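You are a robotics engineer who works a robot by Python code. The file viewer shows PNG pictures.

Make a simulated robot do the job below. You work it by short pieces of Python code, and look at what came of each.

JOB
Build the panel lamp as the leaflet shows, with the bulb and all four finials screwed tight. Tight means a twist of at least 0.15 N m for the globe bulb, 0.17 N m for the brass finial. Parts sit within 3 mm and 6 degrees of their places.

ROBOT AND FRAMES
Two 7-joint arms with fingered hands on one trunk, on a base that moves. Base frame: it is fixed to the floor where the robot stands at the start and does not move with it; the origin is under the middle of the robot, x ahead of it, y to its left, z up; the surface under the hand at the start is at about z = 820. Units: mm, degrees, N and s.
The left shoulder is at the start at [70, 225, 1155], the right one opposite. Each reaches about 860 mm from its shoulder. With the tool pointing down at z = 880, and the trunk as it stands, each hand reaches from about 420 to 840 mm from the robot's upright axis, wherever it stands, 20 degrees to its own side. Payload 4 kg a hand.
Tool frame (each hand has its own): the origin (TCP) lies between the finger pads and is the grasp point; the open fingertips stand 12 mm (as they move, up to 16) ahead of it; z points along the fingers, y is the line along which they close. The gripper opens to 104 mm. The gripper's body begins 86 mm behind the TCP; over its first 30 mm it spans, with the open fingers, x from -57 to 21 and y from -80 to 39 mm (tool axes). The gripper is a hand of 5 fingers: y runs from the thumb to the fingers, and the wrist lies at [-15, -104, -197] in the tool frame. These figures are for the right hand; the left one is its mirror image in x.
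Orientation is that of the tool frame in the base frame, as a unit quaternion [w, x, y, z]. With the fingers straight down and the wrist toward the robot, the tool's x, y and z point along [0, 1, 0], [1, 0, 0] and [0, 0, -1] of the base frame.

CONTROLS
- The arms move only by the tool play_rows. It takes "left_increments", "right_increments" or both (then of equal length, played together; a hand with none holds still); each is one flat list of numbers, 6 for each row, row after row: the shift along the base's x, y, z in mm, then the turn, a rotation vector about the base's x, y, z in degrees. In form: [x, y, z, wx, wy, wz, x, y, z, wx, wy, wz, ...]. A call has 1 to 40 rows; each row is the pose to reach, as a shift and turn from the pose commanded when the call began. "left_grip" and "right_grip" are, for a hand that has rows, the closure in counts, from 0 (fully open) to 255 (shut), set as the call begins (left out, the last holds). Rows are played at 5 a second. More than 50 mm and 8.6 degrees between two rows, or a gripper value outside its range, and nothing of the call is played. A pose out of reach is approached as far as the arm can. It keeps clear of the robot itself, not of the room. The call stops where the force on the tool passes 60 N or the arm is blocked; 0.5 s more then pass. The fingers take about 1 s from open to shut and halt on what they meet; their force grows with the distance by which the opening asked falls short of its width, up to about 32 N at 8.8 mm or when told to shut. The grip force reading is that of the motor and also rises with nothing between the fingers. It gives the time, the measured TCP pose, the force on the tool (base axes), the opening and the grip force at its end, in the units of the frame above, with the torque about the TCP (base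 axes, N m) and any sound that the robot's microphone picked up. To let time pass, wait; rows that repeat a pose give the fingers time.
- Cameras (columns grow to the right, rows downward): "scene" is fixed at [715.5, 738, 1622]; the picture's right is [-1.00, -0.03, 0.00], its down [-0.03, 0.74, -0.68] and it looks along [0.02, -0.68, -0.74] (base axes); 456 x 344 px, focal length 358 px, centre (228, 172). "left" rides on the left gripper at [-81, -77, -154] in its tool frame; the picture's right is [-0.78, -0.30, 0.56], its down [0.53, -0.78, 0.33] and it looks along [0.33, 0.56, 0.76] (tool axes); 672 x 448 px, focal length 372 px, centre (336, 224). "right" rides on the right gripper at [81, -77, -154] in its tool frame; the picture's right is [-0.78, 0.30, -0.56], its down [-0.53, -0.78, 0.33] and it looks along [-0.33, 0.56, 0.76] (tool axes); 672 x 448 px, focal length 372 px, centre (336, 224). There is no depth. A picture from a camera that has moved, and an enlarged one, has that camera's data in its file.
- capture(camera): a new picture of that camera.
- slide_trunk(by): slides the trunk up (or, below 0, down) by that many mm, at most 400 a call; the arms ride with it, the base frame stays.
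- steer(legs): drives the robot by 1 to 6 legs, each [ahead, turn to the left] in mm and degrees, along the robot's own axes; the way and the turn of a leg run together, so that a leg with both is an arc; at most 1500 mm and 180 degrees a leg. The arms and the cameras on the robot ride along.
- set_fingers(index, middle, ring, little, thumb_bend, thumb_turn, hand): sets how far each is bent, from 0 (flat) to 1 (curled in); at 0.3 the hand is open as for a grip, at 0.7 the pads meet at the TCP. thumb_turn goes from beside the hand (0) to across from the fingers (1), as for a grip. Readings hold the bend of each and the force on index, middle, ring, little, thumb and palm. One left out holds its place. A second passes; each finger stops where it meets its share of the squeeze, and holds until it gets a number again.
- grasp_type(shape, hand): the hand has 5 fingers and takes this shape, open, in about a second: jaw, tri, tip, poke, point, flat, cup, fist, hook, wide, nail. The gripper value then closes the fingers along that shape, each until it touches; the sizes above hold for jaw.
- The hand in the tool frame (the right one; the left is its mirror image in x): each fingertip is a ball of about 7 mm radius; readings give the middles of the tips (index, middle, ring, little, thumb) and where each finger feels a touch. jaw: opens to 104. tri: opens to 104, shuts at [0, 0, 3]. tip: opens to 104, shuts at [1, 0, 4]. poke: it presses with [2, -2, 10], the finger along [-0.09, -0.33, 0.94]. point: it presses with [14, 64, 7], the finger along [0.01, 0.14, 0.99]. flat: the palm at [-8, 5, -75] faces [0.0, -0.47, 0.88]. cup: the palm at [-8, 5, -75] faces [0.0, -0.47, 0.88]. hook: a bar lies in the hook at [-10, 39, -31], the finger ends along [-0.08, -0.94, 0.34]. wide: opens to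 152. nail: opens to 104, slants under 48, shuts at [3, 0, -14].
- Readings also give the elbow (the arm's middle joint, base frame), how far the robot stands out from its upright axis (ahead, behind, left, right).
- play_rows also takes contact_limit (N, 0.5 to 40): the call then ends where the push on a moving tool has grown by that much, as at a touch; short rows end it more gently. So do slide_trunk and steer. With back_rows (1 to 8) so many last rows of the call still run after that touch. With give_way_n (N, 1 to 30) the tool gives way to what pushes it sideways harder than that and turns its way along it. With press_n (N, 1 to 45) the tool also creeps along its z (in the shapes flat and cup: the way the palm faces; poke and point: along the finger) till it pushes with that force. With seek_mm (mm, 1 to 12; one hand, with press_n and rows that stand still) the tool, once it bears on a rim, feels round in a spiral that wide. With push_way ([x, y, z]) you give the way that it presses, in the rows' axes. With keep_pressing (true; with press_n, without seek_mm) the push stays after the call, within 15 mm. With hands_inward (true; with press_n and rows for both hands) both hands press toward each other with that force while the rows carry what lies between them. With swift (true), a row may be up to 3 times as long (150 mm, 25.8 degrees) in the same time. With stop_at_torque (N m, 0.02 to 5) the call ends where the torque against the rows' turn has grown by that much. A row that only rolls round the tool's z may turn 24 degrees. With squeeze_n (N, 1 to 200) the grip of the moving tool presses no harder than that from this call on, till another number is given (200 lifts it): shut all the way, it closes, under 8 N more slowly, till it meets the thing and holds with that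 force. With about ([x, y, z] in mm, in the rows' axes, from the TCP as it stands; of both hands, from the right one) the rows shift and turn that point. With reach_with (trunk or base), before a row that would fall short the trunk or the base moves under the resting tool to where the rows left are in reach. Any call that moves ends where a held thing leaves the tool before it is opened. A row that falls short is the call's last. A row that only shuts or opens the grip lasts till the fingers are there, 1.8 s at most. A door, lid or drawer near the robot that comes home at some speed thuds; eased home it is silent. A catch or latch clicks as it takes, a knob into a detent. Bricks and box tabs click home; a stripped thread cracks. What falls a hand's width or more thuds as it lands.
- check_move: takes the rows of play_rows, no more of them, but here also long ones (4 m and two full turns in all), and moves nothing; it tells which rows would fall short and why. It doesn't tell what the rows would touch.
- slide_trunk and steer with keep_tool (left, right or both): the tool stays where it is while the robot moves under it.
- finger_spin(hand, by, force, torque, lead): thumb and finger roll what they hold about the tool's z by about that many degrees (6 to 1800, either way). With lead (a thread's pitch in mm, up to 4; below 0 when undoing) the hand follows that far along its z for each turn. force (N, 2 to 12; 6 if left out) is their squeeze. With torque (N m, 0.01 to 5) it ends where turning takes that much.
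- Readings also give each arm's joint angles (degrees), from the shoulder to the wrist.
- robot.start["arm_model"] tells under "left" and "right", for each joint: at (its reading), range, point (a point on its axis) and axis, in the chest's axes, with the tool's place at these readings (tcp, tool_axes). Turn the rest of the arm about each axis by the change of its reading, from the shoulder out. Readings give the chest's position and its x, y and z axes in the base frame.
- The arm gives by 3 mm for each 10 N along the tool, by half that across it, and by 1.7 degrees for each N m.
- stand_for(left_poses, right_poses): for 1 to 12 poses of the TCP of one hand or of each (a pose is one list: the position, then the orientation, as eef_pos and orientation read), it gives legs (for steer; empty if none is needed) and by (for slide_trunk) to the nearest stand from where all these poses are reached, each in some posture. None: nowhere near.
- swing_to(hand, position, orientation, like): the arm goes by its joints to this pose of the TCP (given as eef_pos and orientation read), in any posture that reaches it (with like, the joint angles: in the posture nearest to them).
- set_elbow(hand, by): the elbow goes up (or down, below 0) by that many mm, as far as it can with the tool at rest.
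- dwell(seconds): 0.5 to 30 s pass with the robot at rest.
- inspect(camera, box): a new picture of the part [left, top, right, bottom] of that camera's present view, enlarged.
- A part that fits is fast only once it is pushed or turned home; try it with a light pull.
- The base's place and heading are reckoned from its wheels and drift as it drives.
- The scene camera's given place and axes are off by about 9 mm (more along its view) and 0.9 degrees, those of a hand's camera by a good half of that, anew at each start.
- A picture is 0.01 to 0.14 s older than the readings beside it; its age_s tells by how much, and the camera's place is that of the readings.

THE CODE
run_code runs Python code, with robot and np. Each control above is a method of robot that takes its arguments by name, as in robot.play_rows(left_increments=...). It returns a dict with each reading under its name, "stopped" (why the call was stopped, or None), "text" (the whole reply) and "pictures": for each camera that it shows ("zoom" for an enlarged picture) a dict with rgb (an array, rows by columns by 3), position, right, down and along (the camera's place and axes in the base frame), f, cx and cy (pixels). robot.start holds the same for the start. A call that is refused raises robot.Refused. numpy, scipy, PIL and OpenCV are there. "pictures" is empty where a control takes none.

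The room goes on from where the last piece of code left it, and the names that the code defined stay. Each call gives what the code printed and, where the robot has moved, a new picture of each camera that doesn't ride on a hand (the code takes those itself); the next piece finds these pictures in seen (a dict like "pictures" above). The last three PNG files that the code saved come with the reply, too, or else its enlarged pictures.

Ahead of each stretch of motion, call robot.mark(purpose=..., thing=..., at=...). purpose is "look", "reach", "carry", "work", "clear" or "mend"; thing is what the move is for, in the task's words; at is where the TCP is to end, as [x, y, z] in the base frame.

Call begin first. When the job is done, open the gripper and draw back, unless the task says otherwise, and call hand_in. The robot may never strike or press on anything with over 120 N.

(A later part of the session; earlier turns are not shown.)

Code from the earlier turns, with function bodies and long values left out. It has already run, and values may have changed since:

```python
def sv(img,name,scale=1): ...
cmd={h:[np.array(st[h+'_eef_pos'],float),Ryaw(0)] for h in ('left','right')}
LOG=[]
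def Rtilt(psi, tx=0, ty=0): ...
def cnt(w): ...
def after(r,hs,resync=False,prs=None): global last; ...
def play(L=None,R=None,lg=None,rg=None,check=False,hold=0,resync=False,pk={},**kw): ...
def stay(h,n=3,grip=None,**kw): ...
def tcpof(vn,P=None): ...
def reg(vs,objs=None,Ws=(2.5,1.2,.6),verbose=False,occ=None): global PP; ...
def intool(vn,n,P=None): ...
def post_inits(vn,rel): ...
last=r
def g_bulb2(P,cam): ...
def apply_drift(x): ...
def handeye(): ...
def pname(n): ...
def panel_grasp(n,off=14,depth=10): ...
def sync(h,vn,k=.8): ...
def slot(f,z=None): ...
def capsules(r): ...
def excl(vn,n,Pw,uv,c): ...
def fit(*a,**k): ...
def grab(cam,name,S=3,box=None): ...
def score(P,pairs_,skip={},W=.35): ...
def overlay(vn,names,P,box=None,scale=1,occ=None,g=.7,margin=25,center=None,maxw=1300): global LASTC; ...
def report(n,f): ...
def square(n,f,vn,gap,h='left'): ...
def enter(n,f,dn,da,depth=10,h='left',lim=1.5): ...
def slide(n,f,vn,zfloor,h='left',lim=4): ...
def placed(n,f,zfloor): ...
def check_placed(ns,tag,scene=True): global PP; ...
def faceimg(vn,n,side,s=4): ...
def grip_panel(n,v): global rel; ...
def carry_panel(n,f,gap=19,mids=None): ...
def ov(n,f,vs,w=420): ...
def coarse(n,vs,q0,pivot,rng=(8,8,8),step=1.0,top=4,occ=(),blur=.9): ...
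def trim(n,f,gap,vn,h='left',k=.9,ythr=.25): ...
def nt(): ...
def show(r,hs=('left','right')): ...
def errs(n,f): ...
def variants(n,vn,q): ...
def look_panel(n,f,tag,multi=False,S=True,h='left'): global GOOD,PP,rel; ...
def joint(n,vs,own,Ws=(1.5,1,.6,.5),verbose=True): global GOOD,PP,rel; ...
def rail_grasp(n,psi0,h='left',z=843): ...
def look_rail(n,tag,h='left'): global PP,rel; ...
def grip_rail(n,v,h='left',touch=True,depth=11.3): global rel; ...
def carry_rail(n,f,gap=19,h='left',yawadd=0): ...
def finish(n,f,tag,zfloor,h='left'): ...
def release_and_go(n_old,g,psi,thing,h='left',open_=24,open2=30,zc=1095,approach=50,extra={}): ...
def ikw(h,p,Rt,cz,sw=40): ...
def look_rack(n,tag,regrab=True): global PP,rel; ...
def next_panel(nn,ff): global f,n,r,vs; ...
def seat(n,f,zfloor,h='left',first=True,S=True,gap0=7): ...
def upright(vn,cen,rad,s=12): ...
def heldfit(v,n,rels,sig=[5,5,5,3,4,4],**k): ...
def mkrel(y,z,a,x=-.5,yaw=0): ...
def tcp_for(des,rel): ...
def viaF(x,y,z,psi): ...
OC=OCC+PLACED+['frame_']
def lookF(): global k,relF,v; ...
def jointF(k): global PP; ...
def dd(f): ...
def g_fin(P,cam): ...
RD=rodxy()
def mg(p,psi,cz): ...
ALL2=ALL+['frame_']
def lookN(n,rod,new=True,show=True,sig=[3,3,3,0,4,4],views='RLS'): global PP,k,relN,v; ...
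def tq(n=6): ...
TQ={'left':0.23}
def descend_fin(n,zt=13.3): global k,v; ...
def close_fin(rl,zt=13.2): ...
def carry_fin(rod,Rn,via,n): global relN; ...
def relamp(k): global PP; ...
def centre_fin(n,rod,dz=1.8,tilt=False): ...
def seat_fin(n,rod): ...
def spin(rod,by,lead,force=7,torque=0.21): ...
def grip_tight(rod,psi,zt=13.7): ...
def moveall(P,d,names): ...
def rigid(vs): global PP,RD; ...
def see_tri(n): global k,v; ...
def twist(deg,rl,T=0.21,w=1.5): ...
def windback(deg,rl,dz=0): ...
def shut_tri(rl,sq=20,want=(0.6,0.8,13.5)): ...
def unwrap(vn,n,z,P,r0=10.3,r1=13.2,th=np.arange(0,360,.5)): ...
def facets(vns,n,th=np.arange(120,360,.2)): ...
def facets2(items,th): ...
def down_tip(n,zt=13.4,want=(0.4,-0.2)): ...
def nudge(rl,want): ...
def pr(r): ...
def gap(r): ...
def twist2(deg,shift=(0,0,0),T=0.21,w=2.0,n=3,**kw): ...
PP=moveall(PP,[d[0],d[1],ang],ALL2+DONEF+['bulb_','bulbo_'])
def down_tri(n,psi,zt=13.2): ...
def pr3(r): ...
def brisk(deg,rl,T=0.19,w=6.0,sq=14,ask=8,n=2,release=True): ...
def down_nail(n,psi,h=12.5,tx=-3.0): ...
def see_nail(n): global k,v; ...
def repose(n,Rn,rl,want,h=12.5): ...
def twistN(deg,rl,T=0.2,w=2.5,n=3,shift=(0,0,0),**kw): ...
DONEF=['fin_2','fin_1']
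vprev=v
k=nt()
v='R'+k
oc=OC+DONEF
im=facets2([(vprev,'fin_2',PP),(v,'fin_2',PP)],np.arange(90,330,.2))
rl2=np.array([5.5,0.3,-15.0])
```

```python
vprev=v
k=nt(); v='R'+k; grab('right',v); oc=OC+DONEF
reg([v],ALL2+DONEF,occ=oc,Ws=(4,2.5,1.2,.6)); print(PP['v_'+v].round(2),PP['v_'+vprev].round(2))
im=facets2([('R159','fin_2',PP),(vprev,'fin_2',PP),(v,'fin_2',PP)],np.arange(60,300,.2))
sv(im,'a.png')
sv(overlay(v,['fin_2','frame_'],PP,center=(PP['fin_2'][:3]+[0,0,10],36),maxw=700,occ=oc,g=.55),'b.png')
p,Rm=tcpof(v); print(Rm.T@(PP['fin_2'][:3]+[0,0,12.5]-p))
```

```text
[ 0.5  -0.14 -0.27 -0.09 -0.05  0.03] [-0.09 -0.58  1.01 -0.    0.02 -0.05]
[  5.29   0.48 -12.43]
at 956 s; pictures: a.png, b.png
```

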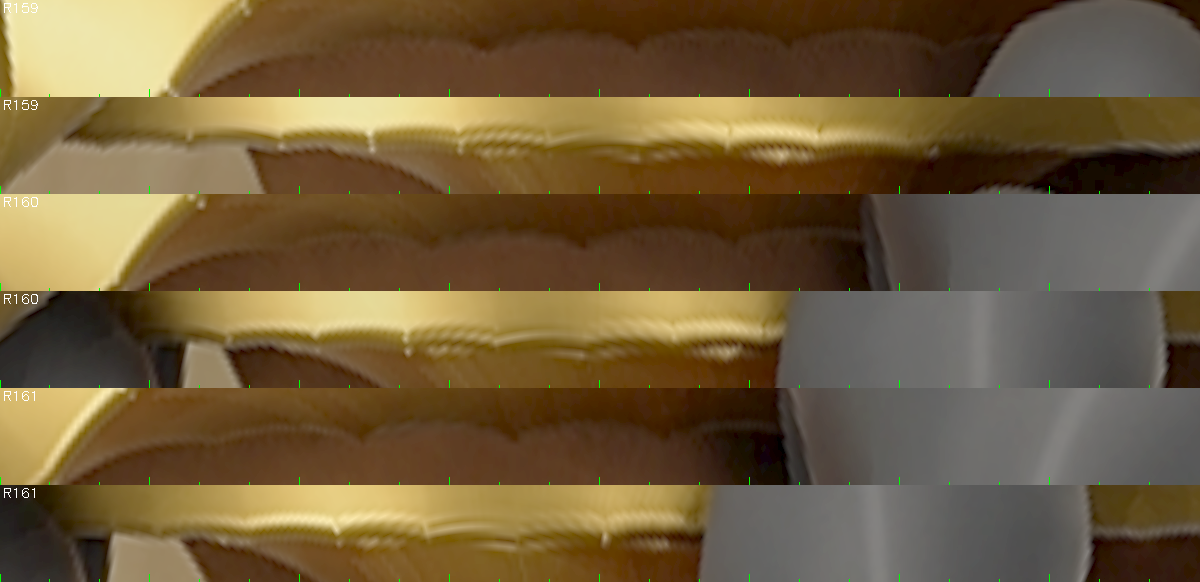

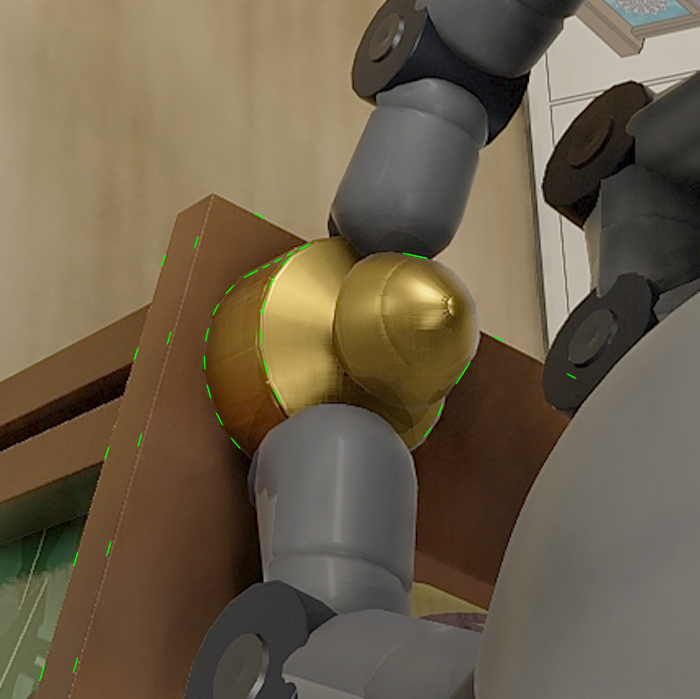

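```python
rl2=np.array([5.4,0.4,-15.0])
r,TT=twistN(24,rl2,T=0.11,w=1.5,n=3,shift=(-0.5,0.1,-0.2),contact_limit=5)
print(r.get('sound'),[x for x in r['text'].split('\n') if not x.startswith(('left','right','chest','stands','robot','trunk'))])
```

```text
right: [ 563.7  -62.1 1053.2] yaw 21.0 F [2.0, -2.5, 2.5] T [0.07, 0.0, 0.24] open 17.3 ff [23.8, 0.0, 0.0, 0.0, 23.8, 0.0] elbow [451.2, -419.0, 1201.9]
None
  tips [[7.8, 16.2, -13.7], [5.4, -16.1, -14.5]] touch [[6.2, 12.3, -9.2], [8.3, -11.4, -8.2]] mean F None grip 26.8
right: [ 563.7  -62.1 1053.1] yaw 20.9 F [2.1, -3.3, 2.9] T [0.01, 0.01, 0.25] open 17.3 ff [24.2, 0.1, 0.1, 0.1, 23.6, 0.1] elbow [449.7, -418.4, 1198.9]
  tips [[7.8, 16.2, -13.7], [5.4, -16.1, -14.5]] touch [[6.1, 11.5, -8.9], [8.0, -11.1, -8.7]] mean F [1.66, -2.37, 2.79] grip 27.1
right: [ 563.7  -62.1 1053.2] yaw 20.9 F [0.9, -3.2, 3.0] T [0.04, 0.02, 0.23] open 17.3 ff [24.1, 0.0, 0.1, 0.0, 23.7, 0.1] elbow [449.7, -418.4, 1198.9]
  tips [[7.8, 16.2, -13.7], [5.4, -16.1, -14.5]] touch [[6.2, 12.1, -8.4], [7.6, -11.3, -9.1]] mean F [1.87, -2.09, 2.55] grip 27.0
right: [ 563.7  -62.1 1053.1] yaw 20.9 F [2.0, -2.2, 2.3] T [0.02, 0.01, 0.25] open 17.3 ff [24.2, 0.0, 0.0, 0.1, 23.6, 0.0] elbow [449.7, -418.4, 1198.9]
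  tips [[7.8, 16.2, -13.7], [5.4, -16.1, -14.5]] touch [[5.9, 12.1, -9.2], [8.1, -10.9, -9.1]] mean F [1.59, -2.2, 2.81] grip 26.7
twist [np.float64(0.246), np.float64(0.256), np.float64(0.23), np.float64(0.257)] 0.247
None ['t: 962.0']
at 964 s; pictures: scene
```

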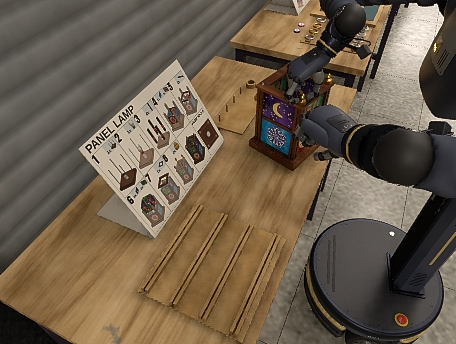

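```python
vprev=v
k=nt(); v='R'+k; grab('right',v); oc=OC+DONEF
reg([v],ALL2+DONEF,occ=oc,Ws=(4,2.5,1.2,.6)); print(PP['v_'+v].round(2),PP['v_'+vprev].round(2))
im=facets2([('R160','fin_2',PP),(vprev,'fin_2',PP),(v,'fin_2',PP)],np.arange(60,300,.2))
sv(im,'a.png')
sv(overlay(v,['fin_2','frame_'],PP,center=(PP['fin_2'][:3]+[0,0,10],36),maxw=700,occ=oc,g=.55),'b.png')
p,Rm=tcpof(v); print(Rm.T@(PP['fin_2'][:3]+[0,0,12.5]-p))
```

```text
[-0.33 -1.89  1.03  0.02 -0.22 -0.02] [ 0.5  -0.14 -0.27 -0.09 -0.05  0.03]
[  5.41   0.55 -12.4 ]
at 964 s; pictures: a.png, b.png
```

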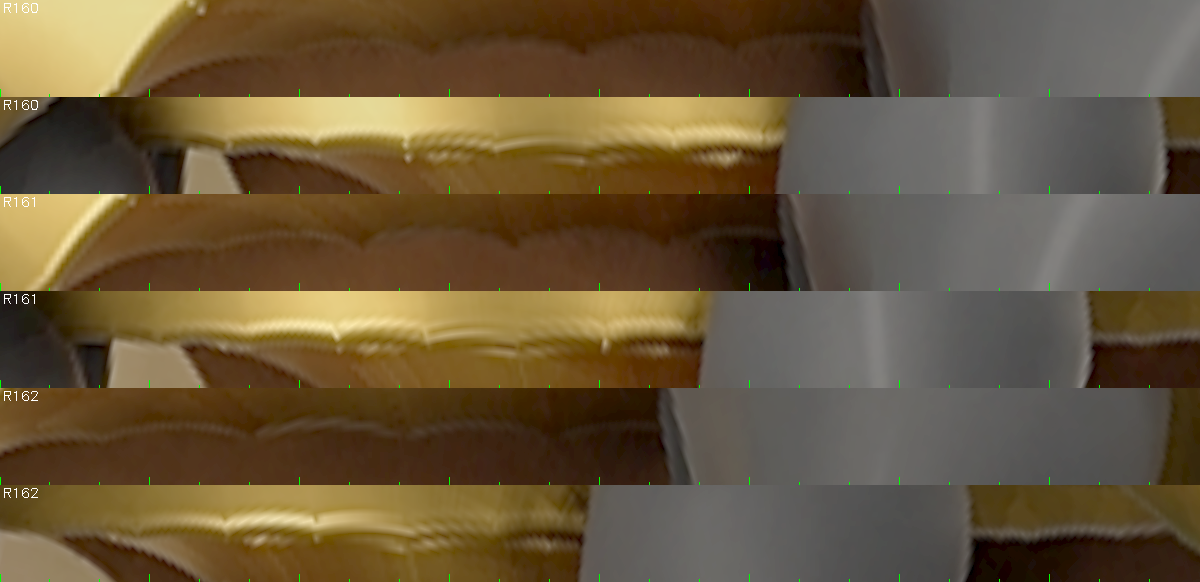

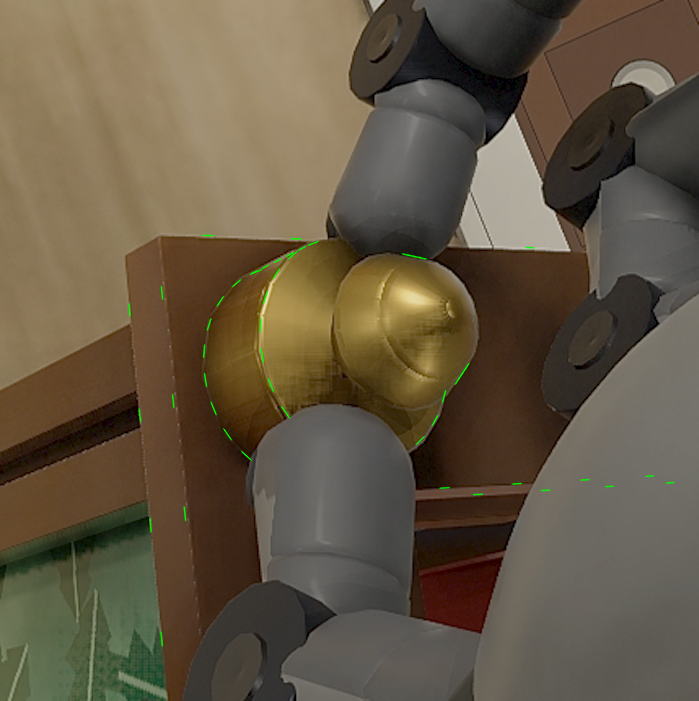

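```python
TQ['left']=0.247
robot.mark(purpose='clear',thing='brass finial',at=[563.7,-62.1,1106.0])
r=stay('right',2,grip=cnt(33)); pr(r)
p0=cmd['right'][0].copy()
r=play(R=[(p0+[0,0,22],None,8),([p0[0],p0[1],1106],None,16)],contact_limit=None) if False else play(R=[(p0+[0,0,22],None,8),([p0[0],p0[1],1106],None,16)])
pr(r)
# look back at the near finial's check in the log
for x in LOG[-60:]:
    if x.get('right_shape')=='nail' and x['right_eef_pos'][0]<500 and x.get('right_touch'): print(x['t'],x['right_eef_pos'],x['right_wrist_torque'],x['right_contact_force'],x['right_touch'],x['right_finger forces'])
```

```text
right: [ 561.3  -59.6 1052.5] yaw 20.8 F [0.6, 0.3, -0.6] T [-0.01, 0.02, 0.01] open 33.3 ff [0.0, 0.1, 0.0, 0.0, 0.1, 0.0] elbow [448.5, -416.3, 1202.0]
  tips [[1.9, 24.3, -14.3], [1.7, -25.4, -14.3]] touch None mean F [0.49, -0.39, 0.76] grip 0.0
right: [ 563.8  -60.3 1106.4] yaw 20.8 F [0.0, 0.0, -0.2] T [-0.01, 0.03, 0.01] open 33.3 ff [0.0, 0.1, 0.1, 0.1, 0.0, 0.0] elbow [462.6, -415.9, 1234.9]
  tips [[1.9, 24.3, -14.3], [1.7, -25.4, -14.3]] touch None mean F None grip 0.0
915.5 [481.7, -154.2, 1049.6] [0.01, -0.02, 0.01] [0.9, 1.5, -0.6] [None, [-3.1, 0.6, -27.2], None, None, None] [0.0, 0.8, 0.1, 0.2, 0.0, 0.0]
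916.6 [480.9, -154.6, 1052.4] [-0.03, -0.05, -0.03] [1.0, 0.4, 2.3] [[3.5, 10.2, -11.2], None, None, None, [-0.2, -12.9, -9.8]] [9.7, 0.0, 0.1, 0.0, 10.4, 0.0]
919.2 [484.0, -155.2, 1050.4] [-0.03, 0.02, -0.08] [2.4, -1.0, 0.9] [[6.6, 10.8, -10.7], None, None, None, [2.8, -11.5, -10.7]] [17.3, 0.0, 0.0, 0.0, 17.2, 0.0]
923.2 [486.0, -158.1, 1051.2] [-0.02, 0.03, 0.12] [3.5, -0.4, 1.4] [[3.8, 13.0, -9.4], None, None, None, [5.5, -11.8, -8.9]] [11.9, 0.1, 0.1, 0.0, 16.3, 0.0]
923.7 [486.0, -158.1, 1051.2] [-0.02, 0.04, 0.15] [3.0, -0.9, 0.9] [[3.5, 11.3, -9.7], None, None, None, [5.0, -11.5, -9.8]] [11.8, 0.0, 0.0, 0.0, 14.3, 0.1]
924.2 [485.9, -158.1, 1051.3] [-0.02, 0.07, 0.12] [3.3, -0.8, 1.8] [[1.9, 11.5, -10.5], None, None, None, [4.9, -11.3, -10.9]] [12.4, 0.1, 0.0, 0.1, 14.5, 0.0]
924.7 [485.9, -158.1, 1051.3] [-0.02, 0.04, 0.16] [3.6, -1.6, 0.9] [[3.1, 11.8, -9.8], None, None, None, [5.0, -11.9, -10.9]] [12.3, 0.0, 0.1, 0.1, 14.5, 0.0]
925.4 [485.8, -158.1, 1051.4] [-0.04, 0.04, 0.2] [2.7, -0.7, 0.7] [[3.2, 11.5, -8.7], None, None, None, [5.9, -11.6, -9.8]] [22.5, 0.1, 0.0, 0.0, 25.3, 0.0]
927.9 [487.9, -158.4, 1052.3] [0.01, 0.07, 0.04] [4.1, -2.3, 1.7] [[5.5, 11.0, -8.6], None, None, None, [7.1, -12.2, -8.3]] [21.2, 0.1, 0.0, 0.1, 24.2, 0.1]
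928.4 [487.7, -158.3, 1052.5] [0.0, 0.03, 0.02] [5.9, -3.0, 3.8] [[6.4, 11.2, -7.8], None, None, None, [6.9, -11.7, -8.2]] [22.2, 0.0, 0.1, 0.0, 24.0, 0.0]
932.7 [480.7, -154.1, 1049.5] [-0.03, 0.02, 0.02] [1.9, 1.7, 2.1] [None, [-4.3, 0.2, -27.0], None, None, None] [0.1, 2.6, 0.0, 0.0, 0.1, 0.0]
933.5 [482.4, -156.8, 1049.8] [-0.04, -0.01, -0.02] [0.4, -0.4, -0.2] [None, [-3.2, 1.1, -27.0], None, None, None] [0.0, 0.5, 0.1, 0.1, 0.0, 0.0]
934.8 [480.5, -156.4, 1050.3] [0.02, 0.01, 0.12] [-4.1, -3.0, 3.6] [[-1.0, 11.3, -10.0], None, None, None, [-1.5, -11.8, -10.4]] [22.1, 0.0, 0.0, 0.0, 24.4, 0.0]
936.9 [480.9, -156.3, 1050.6] [-0.03, 0.02, 0.18] [-2.2, -1.6, 1.3] [[-0.4, 10.4, -9.4], None, None, None, [1.2, -12.3, -10.8]] [22.4, 0.1, 0.1, 0.0, 23.4, 0.1]
937.4 [480.9, -156.3, 1050.6] [0.02, -0.01, 0.2] [-2.0, -2.1, 1.2] [[-0.3, 10.9, -8.9], None, None, None, [2.5, -12.1, -9.9]] [22.4, 0.0, 0.1, 0.1, 23.5, 0.1]
937.9 [480.9, -156.3, 1050.6] [0.01, 0.01, 0.2] [-2.1, -0.2, 1.3] [[-0.7, 11.4, -9.4], None, None, None, [2.4, -12.1, -11.0]] [22.5, 0.0, 0.1, 0.1, 23.4, 0.1]
938.4 [480.9, -156.3, 1050.6] [0.01, 0.01, 0.22] [-1.8, -1.0, 1.2] [[0.3, 10.9, -8.8], None, None, None, [1.8, -12.0, -10.6]] [22.5, 0.0, 0.0, 0.0, 23.5, 0.0]
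938.9 [481.9, -156.1, 1050.3] [-0.02, 0.01, 0.3] [-1.6, -1.5, 0.4] [[-0.3, 11.4, -8.8], None, None, None, [2.4, -12.1, -9.9]] [22.5, 0.0, 0.0, 0.0, 23.9, 0.0]
at 967 s; pictures: scene
```

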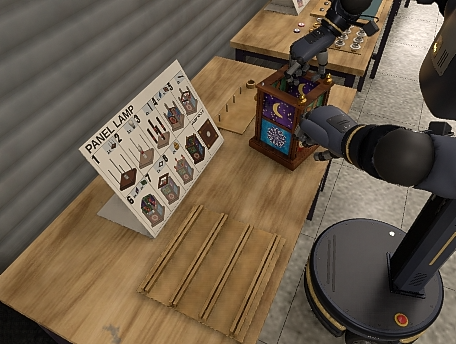

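```python
k=nt(); grab('scene','S'+k,S=6,box=[228,30,372,180]); rigid('S'+k)
print(PP['fin_3'],PP['fin_4'])
grab('scene','T'+k,S=6,box=[200,60,290,140])
sv(overlay('T'+k,['fin_3','fin_4'],PP,maxw=900),'a.png')
p0=cmd['right'][0].copy()
f4=PP['fin_4'][:3]
WP=[([600,-250,1112],Rtilt(18,-2),40),([640,-400,1060],Rtilt(15,-2),40),([f4[0],f4[1],940],Rtilt(15,-2),35),([f4[0],f4[1],882],Rtilt(15,-2),18)]
play(R=WP,check=True)
```

```text
frame_ [-0.13 -0.16 -0.24]; lamp_ [-0.11 -0.01 -0.11]; post_1 [ 0.27 -0.85  0.  ]; post_2 [-0.11  0.73  0.  ]; post_3 [-0.48 -0.17  0.  ]; post_4 [ 0.49 -0.27  0.  ]; fin_2 [0.35 0.28 0.  ]; fin_1 [0.19 0.53 0.  ]; 
-> [-0.05 -0.04 -0.15]
frame_ [-0.05 -0.09 -0.02]; lamp_ [-0.06  0.03  0.03]; post_1 [ 0.27 -0.78  0.  ]; post_2 [-0.33  0.69  0.  ]; post_3 [-0.39 -0.28  0.  ]; post_4 [ 0.74 -0.3   0.  ]; fin_2 [0.17 0.29 0.  ]; fin_1 [0.27 0.33 0.  ]; 
-> [0.   0.02 0.03]
S163/frame_ 112/122 0.19
  frame_ [ 571.18 -146.66 1044.94   50.46   -0.01    0.05] +- [0.09 0.1  0.1 ]
[ 571.74 -147.    850.93   50.65    0.01    0.06] {'far': array([ 663.51, -137.97, 1059.78]), 'left': array([ 562.89,  -55.46, 1059.89]), 'near': array([ 480.38, -156.08, 1059.96]), 'right': array([ 581.  , -238.59, 1059.85])}
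[ 670.  -392.   827.3    0.     0.     0. ] [ 648.  -431.   827.3    0.     0.     0. ]
18 rows: ['every row is in reach']
at 967 s; pictures: scene, a.png
```

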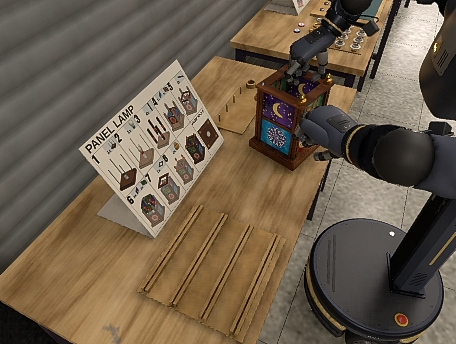

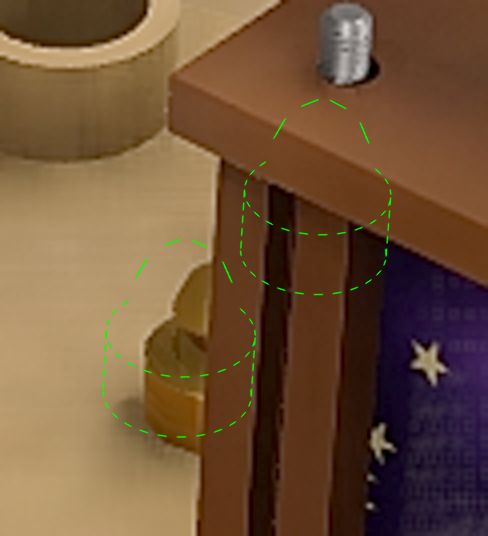

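```python
PP['fin_3'][:2]=[664,-389]; PP['fin_4'][:2]=[642,-428]
f4=PP['fin_4'][:3]
robot.mark(purpose='reach',thing='brass finial',at=[642.0,-428.0,840.5])
r=robot.grasp_type(shape='tip',hand='right'); after(r,['right'])
WP=[([598,-250,1112],Rtilt(18,-2),40),([634,-398,1060],Rtilt(15,-2),40),([f4[0],f4[1],940],Rtilt(15,-2),35),([f4[0],f4[1],884],Rtilt(15,-2),18)]
r=play(R=WP,rg=cnt(33),hold=1)
k=nt(); v='R'+k; grab('right',v)
sv(overlay(v,['fin_3','fin_4'],PP,center=(PP['fin_4'][:3]+[8,15,10],75),maxw=900),'a.png')
```

```text
right: [ 564.   -60.1 1106.2] yaw 20.8 F [0.3, -0.2, 0.4] T [-0.01, -0.01, 0.0] open 100.3 ff [0.0, 0.0, 0.1, 0.0, 0.0, 0.0] elbow [462.6, -415.9, 1234.9]
right: [ 641.2 -428.7  884.6] yaw 14.6 F [0.3, -0.2, -0.1] T [-0.03, 0.04, 0.02] open 34.6 ff [0.0, 0.0, 0.0, 0.1, 0.0, 0.1] elbow [260.5, -554.0, 1192.5]
at 972 s; pictures: scene, a.png
```

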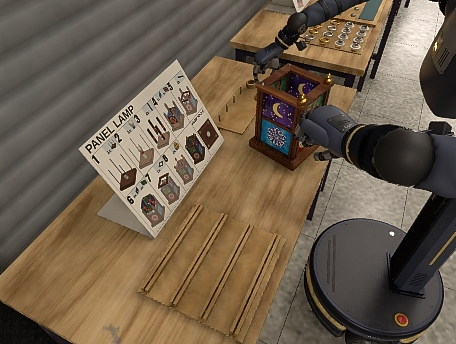

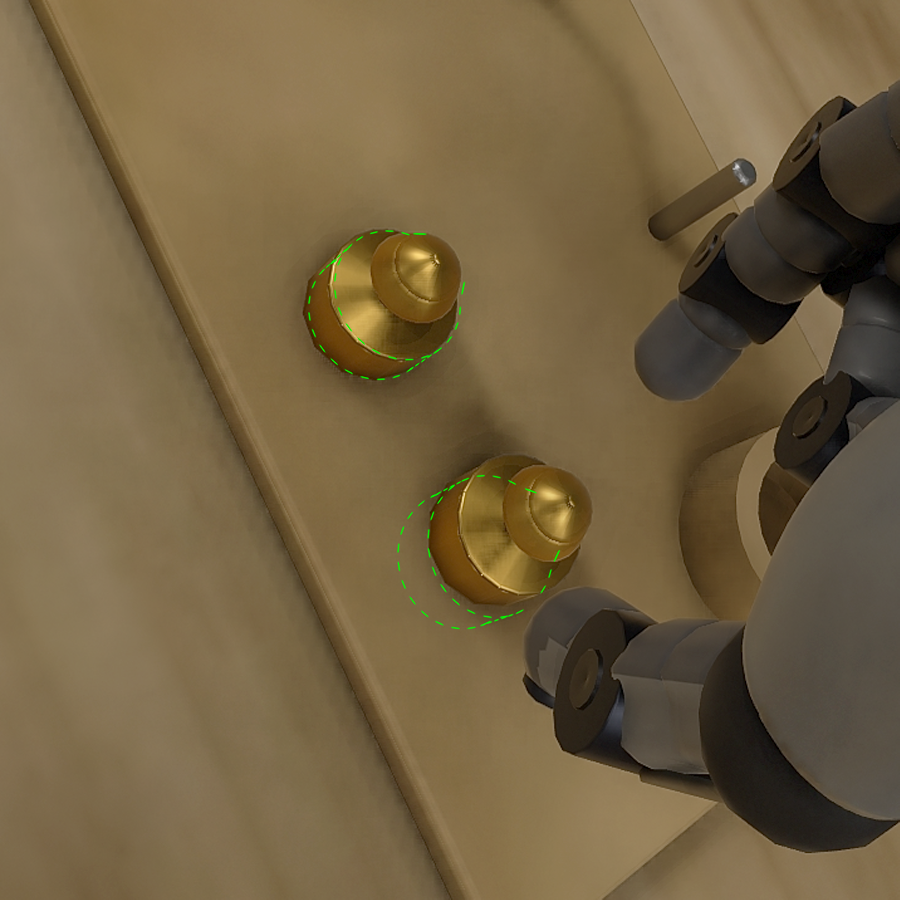

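```python
PP['v_'+v]=np.zeros(6)
PP['fin_4'][:2]=[648.3,-429.5]
for n in ['fin_3','fin_4']:
    PP=fit(PP,[(v,n)],{n:[5,5,.3,0,0,0]},Ws=(4,3,2,1.2,.6),occ=[n])
sv(overlay(v,['fin_3','fin_4'],PP,center=(PP['fin_4'][:3]+[8,15,10],60),maxw=800),'a.png')
print(intool(v,'fin_4')[0], last['right_fingertips'])
```

```text
R164/fin_3 48/57 0.06
  fin_3 [ 663.43 -388.42  827.4     0.      0.      0.  ] +- [0.18 0.06 0.28]
R164/fin_4 49/57 0.07
  fin_4 [ 648.57 -429.85  827.48    0.      0.      0.  ] +- [0.16 0.09 0.27]
[-3.37  4.99 56.52] [[-0.5, 22.7, 4.5], [-8.9, -3.7, -47.5], [-24.8, -7.5, -54.6], [-36.9, -8.4, -61.9], [0.1, -24.1, 2.8]]
at 972 s; pictures: a.png
```

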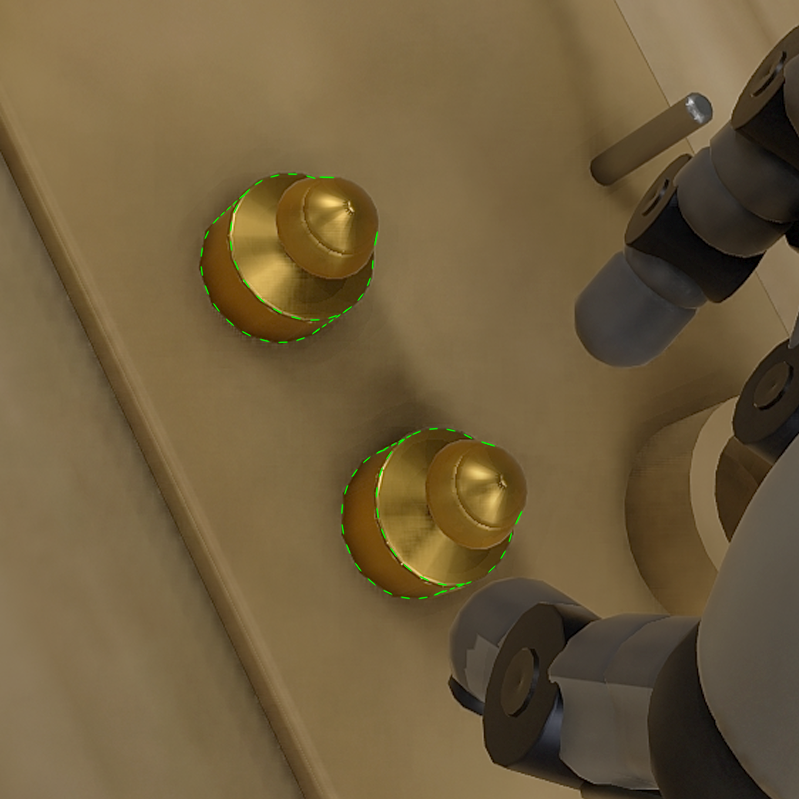

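```python
robot.mark(purpose='reach',thing='brass finial',at=[648.5,-429.8,840.7])
rl=descend_fin('fin_4')
```

```text
right: [ 649.5 -428.6  840.9] yaw 14.8 F [0.4, -0.4, -1.0] T [-0.01, 0.0, 0.01] open 34.6 ff [0.0, 0.0, 0.0, 0.2, 0.0, 0.0] elbow [275.3, -538.7, 1170.7]
in tool [-0.64 -1.37 13.69] None None
at 975 s; pictures: scene, a.png
```

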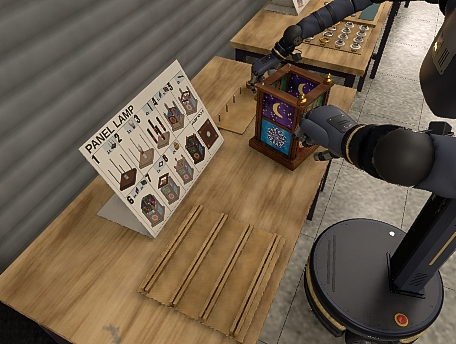

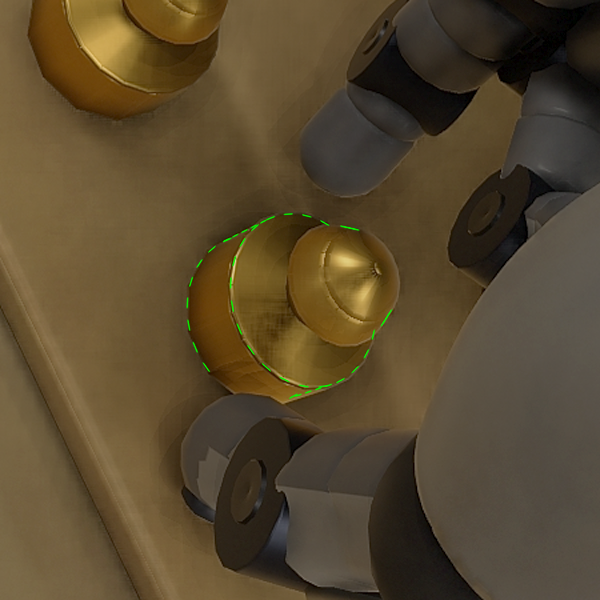

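```python
ok=close_fin(rl); print(ok)
k=nt(); v='R'+k; grab('right',v); PP['v_'+v]=np.zeros(6)
Pq=fit(dict(PP),[(v,'fin_4')],{'fin_4':[3,3,.5,0,3,3]},Ws=(3,2,1.2,.6),occ=['fin_4'])
print(intool(v,'fin_4',Pq))
sv(overlay(v,['fin_4'],Pq,center=(PP['fin_4'][:3]+[0,0,10],40),maxw=600),'a.png')
```

```text
right: [ 647.7 -429.4  841.2] yaw 14.7 F [1.0, -0.3, 0.9] T [0.03, 0.0, 0.02] open 34.6 ff [0.1, 0.0, 0.1, 0.1, 1.3, 0.1] elbow [275.3, -538.7, 1170.7]
right: [ 648.5 -429.7  841.3] yaw 14.8 F [-0.8, -0.1, 2.8] T [-0.02, 0.12, 0.0] open 16.9 ff [7.5, 0.1, 0.0, 0.0, 10.3, 0.0] elbow [273.8, -539.3, 1170.8]
[-0.7, 14.3, 3.5] [0.8, -19.1, 2.6] [[0.0, 10.1, 2.7], None, None, None, [1.9, -16.4, 4.4]] [-0.86, -0.2, 2.61]
True
R166/fin_4 33/43 0.10
  fin_4 [ 648.83 -430.77  828.05    0.     -0.01   -0.77] +- [0.35 0.17 0.4  0.51 0.87]
(array([ 0.15, -1.03, 13.31]), array([[-0.25,  0.97,  0.01],
       [ 0.97,  0.25,  0.02],
       [ 0.02,  0.01, -1.  ]]))
at 977 s; pictures: scene, a.png
```

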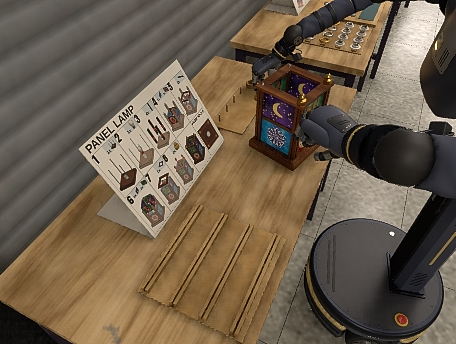

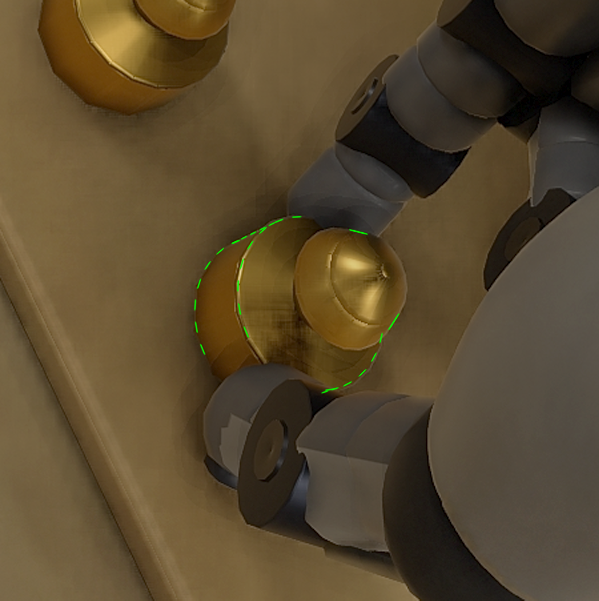

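```python
r=carry_fin('far',Rtilt(55,-2),[([662,-375,1010],Rtilt(27,-2),35),([668,-285,1088],Rtilt(40,-2),35),([666,-195,1102],Rtilt(51,-2),30)],'fin_4')
```

```text
22 rows: ['every row is in reach']
right: [ 664.  -137.1 1076.7] yaw 54.4 F [-0.1, 0.3, -0.2] T [0.02, 0.0, -0.03] open 16.3 ff [8.1, 0.0, 0.1, 0.0, 8.0, 0.1] elbow [416.9, -473.0, 1233.2]
None [[0.0, 9.9, 3.7], None, None, None, [1.0, -12.8, 1.6]] [76.4, 36.9, -75.7, 102.6, 81.2, -59.4, -0.6] [170.0, -160.0]
views [-1.62 -0.29  0.01  0.03  0.12 -0.04] [-1.5   0.05  0.23 -0.03 -0.01  0.01]
R167/fin_4 29/40 0.09; L167/fin_4 42/43 0.06; S167/fin_4 30/35 0.18
  fin_4 [ 662.94 -137.21 1064.03    0.      0.56   -0.65] +- [0.09 0.09 0.06 0.37 0.31]
finial - rod tip [-0.57  0.75  4.25] tilt [ 0.6 -0.6] in tool [ 0.54 -0.91 12.49] tcp-rod [ 0.19  0.87 16.76] tool z [ 0.02  0.03 -1.  ]
at 982 s; pictures: scene, a.png
```

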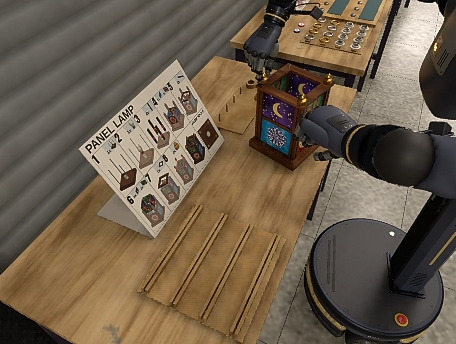

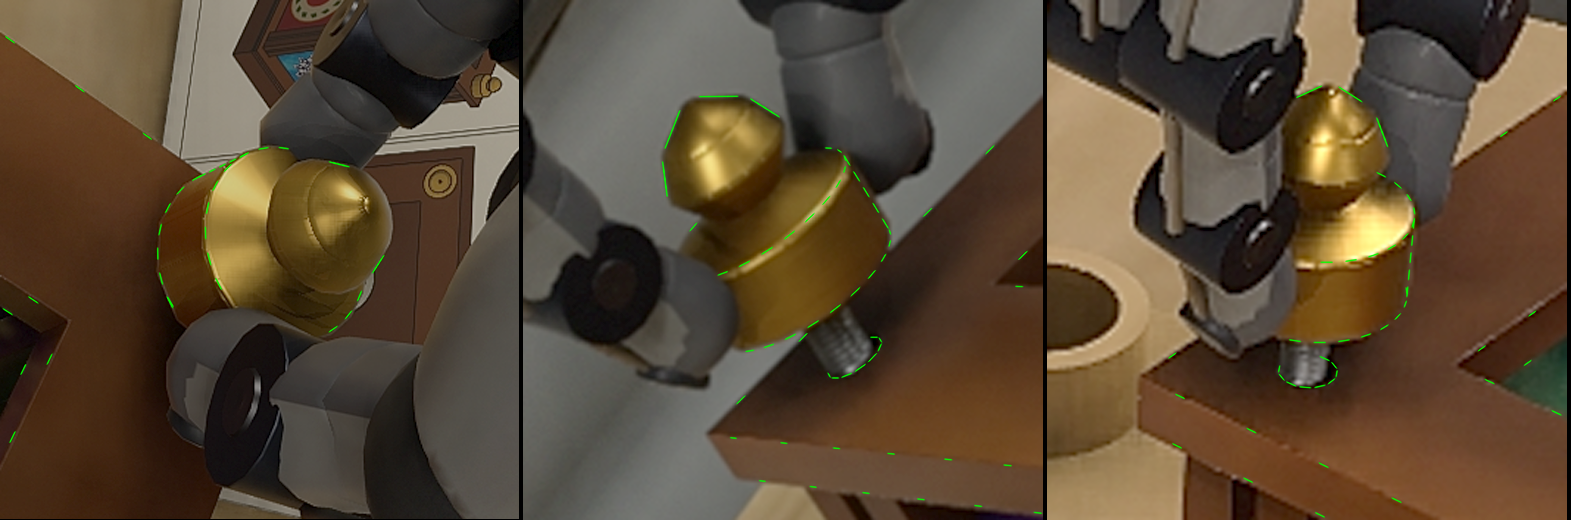

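```python
print([n for n in PP if not n.startswith('v_')])
def mark_pts(vn,pts,center,rad=14,maxw=500):
    pass
```

```text
['cam_scene', 'cam_right', 'cam_left', 'post', 'lampd', 'rodtip', 'panel', 'rail', 'frame', 'lamp_', 'post_1', 'post_2', 'post_3', 'post_4', 'panel_moonF', 'panel_red2', 'panel_red3', 'panel_moonN', 'panel_greenF', 'panel_blue2', 'panel_blue3', 'panel_greenN', 'bulbd', 'bulb_', 'frame_', 'rail_A', 'rail_B', 'rail_C', 'rail_D', 'bulbo_', 'find', 'fin_1', 'fin_2', 'fin_3', 'fin_4']
at 982 s; pictures: none, as the robot has not moved
```

```python
robot.mark(purpose='carry',thing='brass finial',at=[664.4,-137.9,1068.0])
seat_fin('fin_4','far')
```

```text
right: [ 663.9 -138.5 1068.5] yaw 54.4 F [1.1, 0.7, -0.4] T [0.01, -0.01, -0.02] open 15.9 ff [8.1, 0.0, 0.0, 0.0, 7.7, 0.0] elbow [411.8, -474.7, 1225.1]
   t 984.5 STOP stopped in row 9 (right hand): the force on the tool changed by as much as was asked; the  
[ 0.57 -0.75 -9.52]
views [-0.44 -1.3  -0.31 -0.04  0.07 -0.08] [-1.46  0.21  0.17 -0.02 -0.01 -0.  ]
R168/fin_4 32/43 0.08; L168/fin_4 40/41 0.09; S168/fin_4 28/35 0.19
  fin_4 [ 663.2  -137.57 1056.1     0.      0.68    0.2 ] +- [0.09 0.09 0.06 0.36 0.33]
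finial - rod tip [-0.31  0.39 -3.69] tilt [0.7 0.2] in tool [ 0.44 -0.68 12.57] tcp-rod [0.23 0.37 8.89] tool z [ 0.02  0.03 -1.  ]
[[0.1, 10.8, 2.8], None, None, None, [0.9, -13.1, 2.6]] [-0.8, 14.3, 3.9] [-0.1, -17.7, 2.9]
at 984 s; pictures: scene, a.png
```

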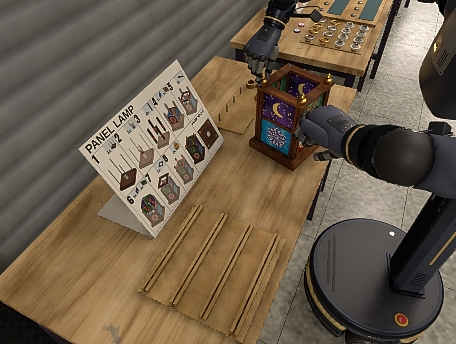

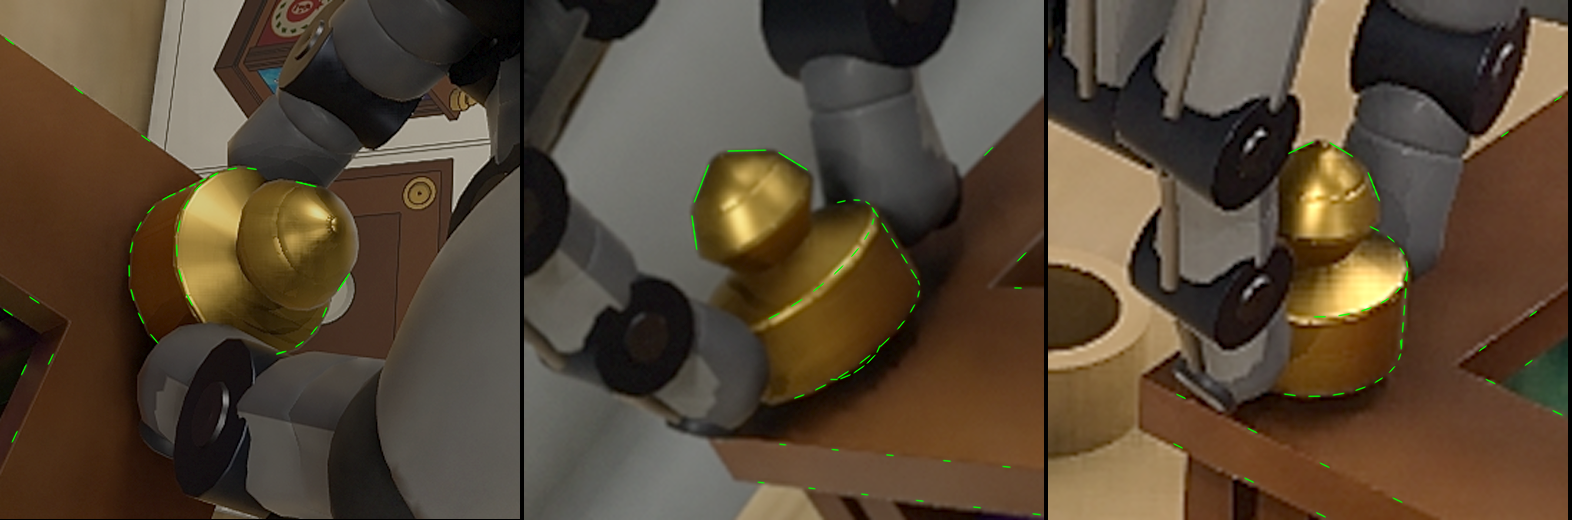

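```python
for i,x in enumerate(LOG):
    t=x.get('text','')
    ls=[l for l in t.split('\n') if not l.startswith(('left','right','chest','stands','robot','trunk'))]
    if any('roll' in l or 'stroke' in l for l in ls) and x['t']>600:
        pv=LOG[i-1]
        print(pv['t'],pv['right_eef_pos'],'->',x['right_eef_pos'],x['right_wrist_torque'],x['right_contact_force'],x['right_opening'],ls)
```

```text
596.2 [582.3, -56.3, 1068.0] -> [582.8, -56.5, 1068.0] [-0.03, -0.01, 0.01] [0.2, -0.1, -0.7] 20.1 ['t: 614.7', 'fingers rolled: 365.0', 'strokes: 9']
614.7 [582.8, -56.5, 1068.0] -> [580.5, -56.1, 1066.0] [0.04, 0.01, -0.01] [0.0, 0.3, -0.7] 30.2 ['t: 676.8', 'fingers rolled: 1266.0', 'strokes: 30']
708.3 [488.7, -147.9, 1068.7] -> [487.5, -147.5, 1066.7] [0.0, -0.01, -0.01] [1.1, -0.1, -0.1] 29.5 ['t: 767.6', 'fingers rolled: 1287.0', 'strokes: 30']
830.8 [489.0, -144.2, 1067.1] -> [486.3, -128.8, 1068.1] [0.0, 0.0, 0.04] [-1.1, 2.4, 0.3] 0.0 ['t: 863.0', 'fingers rolled: 151.0', 'strokes: 4', 'stopped: the grip shut on nothing']
at 984 s; pictures: none, as the robot has not moved
```

```python
def spin(rod,by,lead,force=7,torque=None):
    q=RD[rod]; robot.mark(purpose='work',thing='brass finial',at=[round(q[0],1),round(q[1],1),1066.0])
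    kw=dict(hand='right',by=by,force=force,lead=lead)
    if torque is not None: kw['torque']=torque
    r=robot.finger_spin(**kw); after(r,['right'],resync=True)
    print([x for x in r['text'].split('\n') if not x.startswith(('left','right','chest','stands','robot','trunk'))], r['right_fingertips'][0],r['right_fingertips'][4]); return r
for x in LOG:
    pass
r=spin('far',1300,0.85,force=7)
lookN('fin_4','far')
```

```text
right: [ 663.6 -138.8 1066.2] yaw 54.4 F [-1.0, -0.1, -0.3] T [0.02, 0.01, 0.0] open 23.5 ff [0.0, 0.0, 0.1, 0.0, 0.0, 0.1] elbow [413.4, -473.2, 1225.0]
   t 1041.8 STOP  {'fingers rolled': 1301.0, 'strokes': 29}
['t: 1041.8', 'fingers rolled: 1301.0', 'strokes: 29'] [7.1, 19.0, 4.0] [-6.2, -19.9, 2.7]
views [-1.4  -1.52 -0.43 -0.06  0.06 -0.17] [-0.97  0.11 -0.13 -0.05 -0.05 -0.03]
R169/fin_4 42/50 0.14; L169/fin_4 40/42 0.21; S169/fin_4 25/29 0.22
  fin_4 [ 663.22 -137.69 1052.25    0.     -0.59    0.06] +- [0.1  0.1  0.06 0.4  0.38]
finial - rod tip [-0.29  0.28 -7.53] tilt [-0.6  0.1] in tool [-0.24 -1.25 14.41] tcp-rod [-0.    1.09  6.91] tool z [ 0.02  0.02 -1.  ]
at 1042 s; pictures: scene, a.png
```

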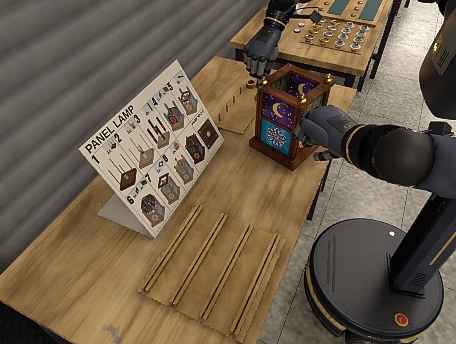

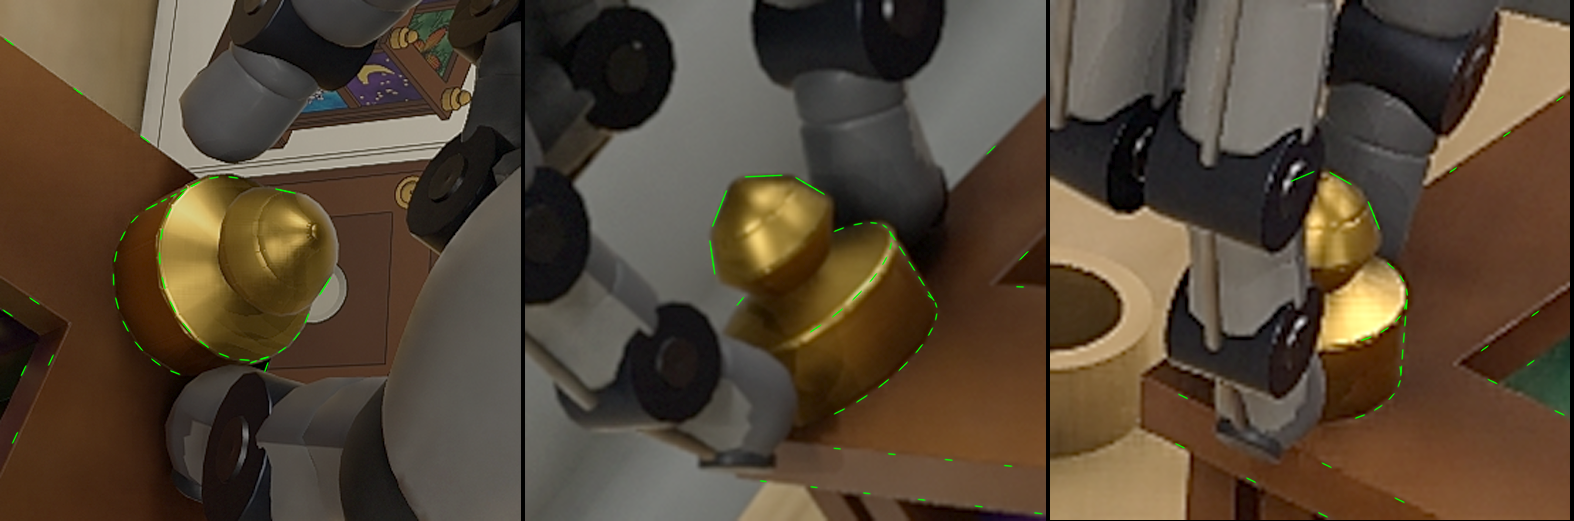

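```python
vprev=v
r=spin('far',130,3.0,force=7)
lookN('fin_4','far')
PP['fin_4']=np.array([*RD['far'][:2],1052.35,0,0,0.])
sv(facets2([(vprev,'fin_4',PP),(v,'fin_4',PP)],np.arange(60,300,.2)),'b.png')
```

```text
right: [ 661.7 -138.6 1065.8] yaw 54.4 F [-0.4, -0.7, 2.8] T [-0.06, 0.04, -0.03] open 21.9 ff [0.0, 0.1, 0.0, 0.1, 0.1, 0.0] elbow [410.1, -471.4, 1222.7]
   t 1051.0 STOP  {'fingers rolled': 140.0, 'strokes': 3}
['t: 1051.0', 'fingers rolled: 140.0', 'strokes: 3'] [4.8, 18.5, 3.4] [-5.3, -19.6, 2.8]
views [-0.86 -1.04 -1.53  0.11 -0.02 -0.43] [ 2.61 -1.41 -2.97 -0.28 -0.25 -0.24]
R170/fin_4 40/49 0.13; L170/fin_4 38/42 0.07; S170/fin_4 15/28 1.01
  fin_4 [ 662.64 -137.68 1052.25    0.     -0.73    1.23] +- [0.1  0.1  0.07 0.44 0.39]
finial - rod tip [-0.88  0.28 -7.53] tilt [-0.7  1.2] in tool [-2.04 -0.53 13.61] tcp-rod [-2.47  1.57  6.09] tool z [ 0.02  0.02 -1.  ]
at 1051 s; pictures: scene, a.png, b.png
```

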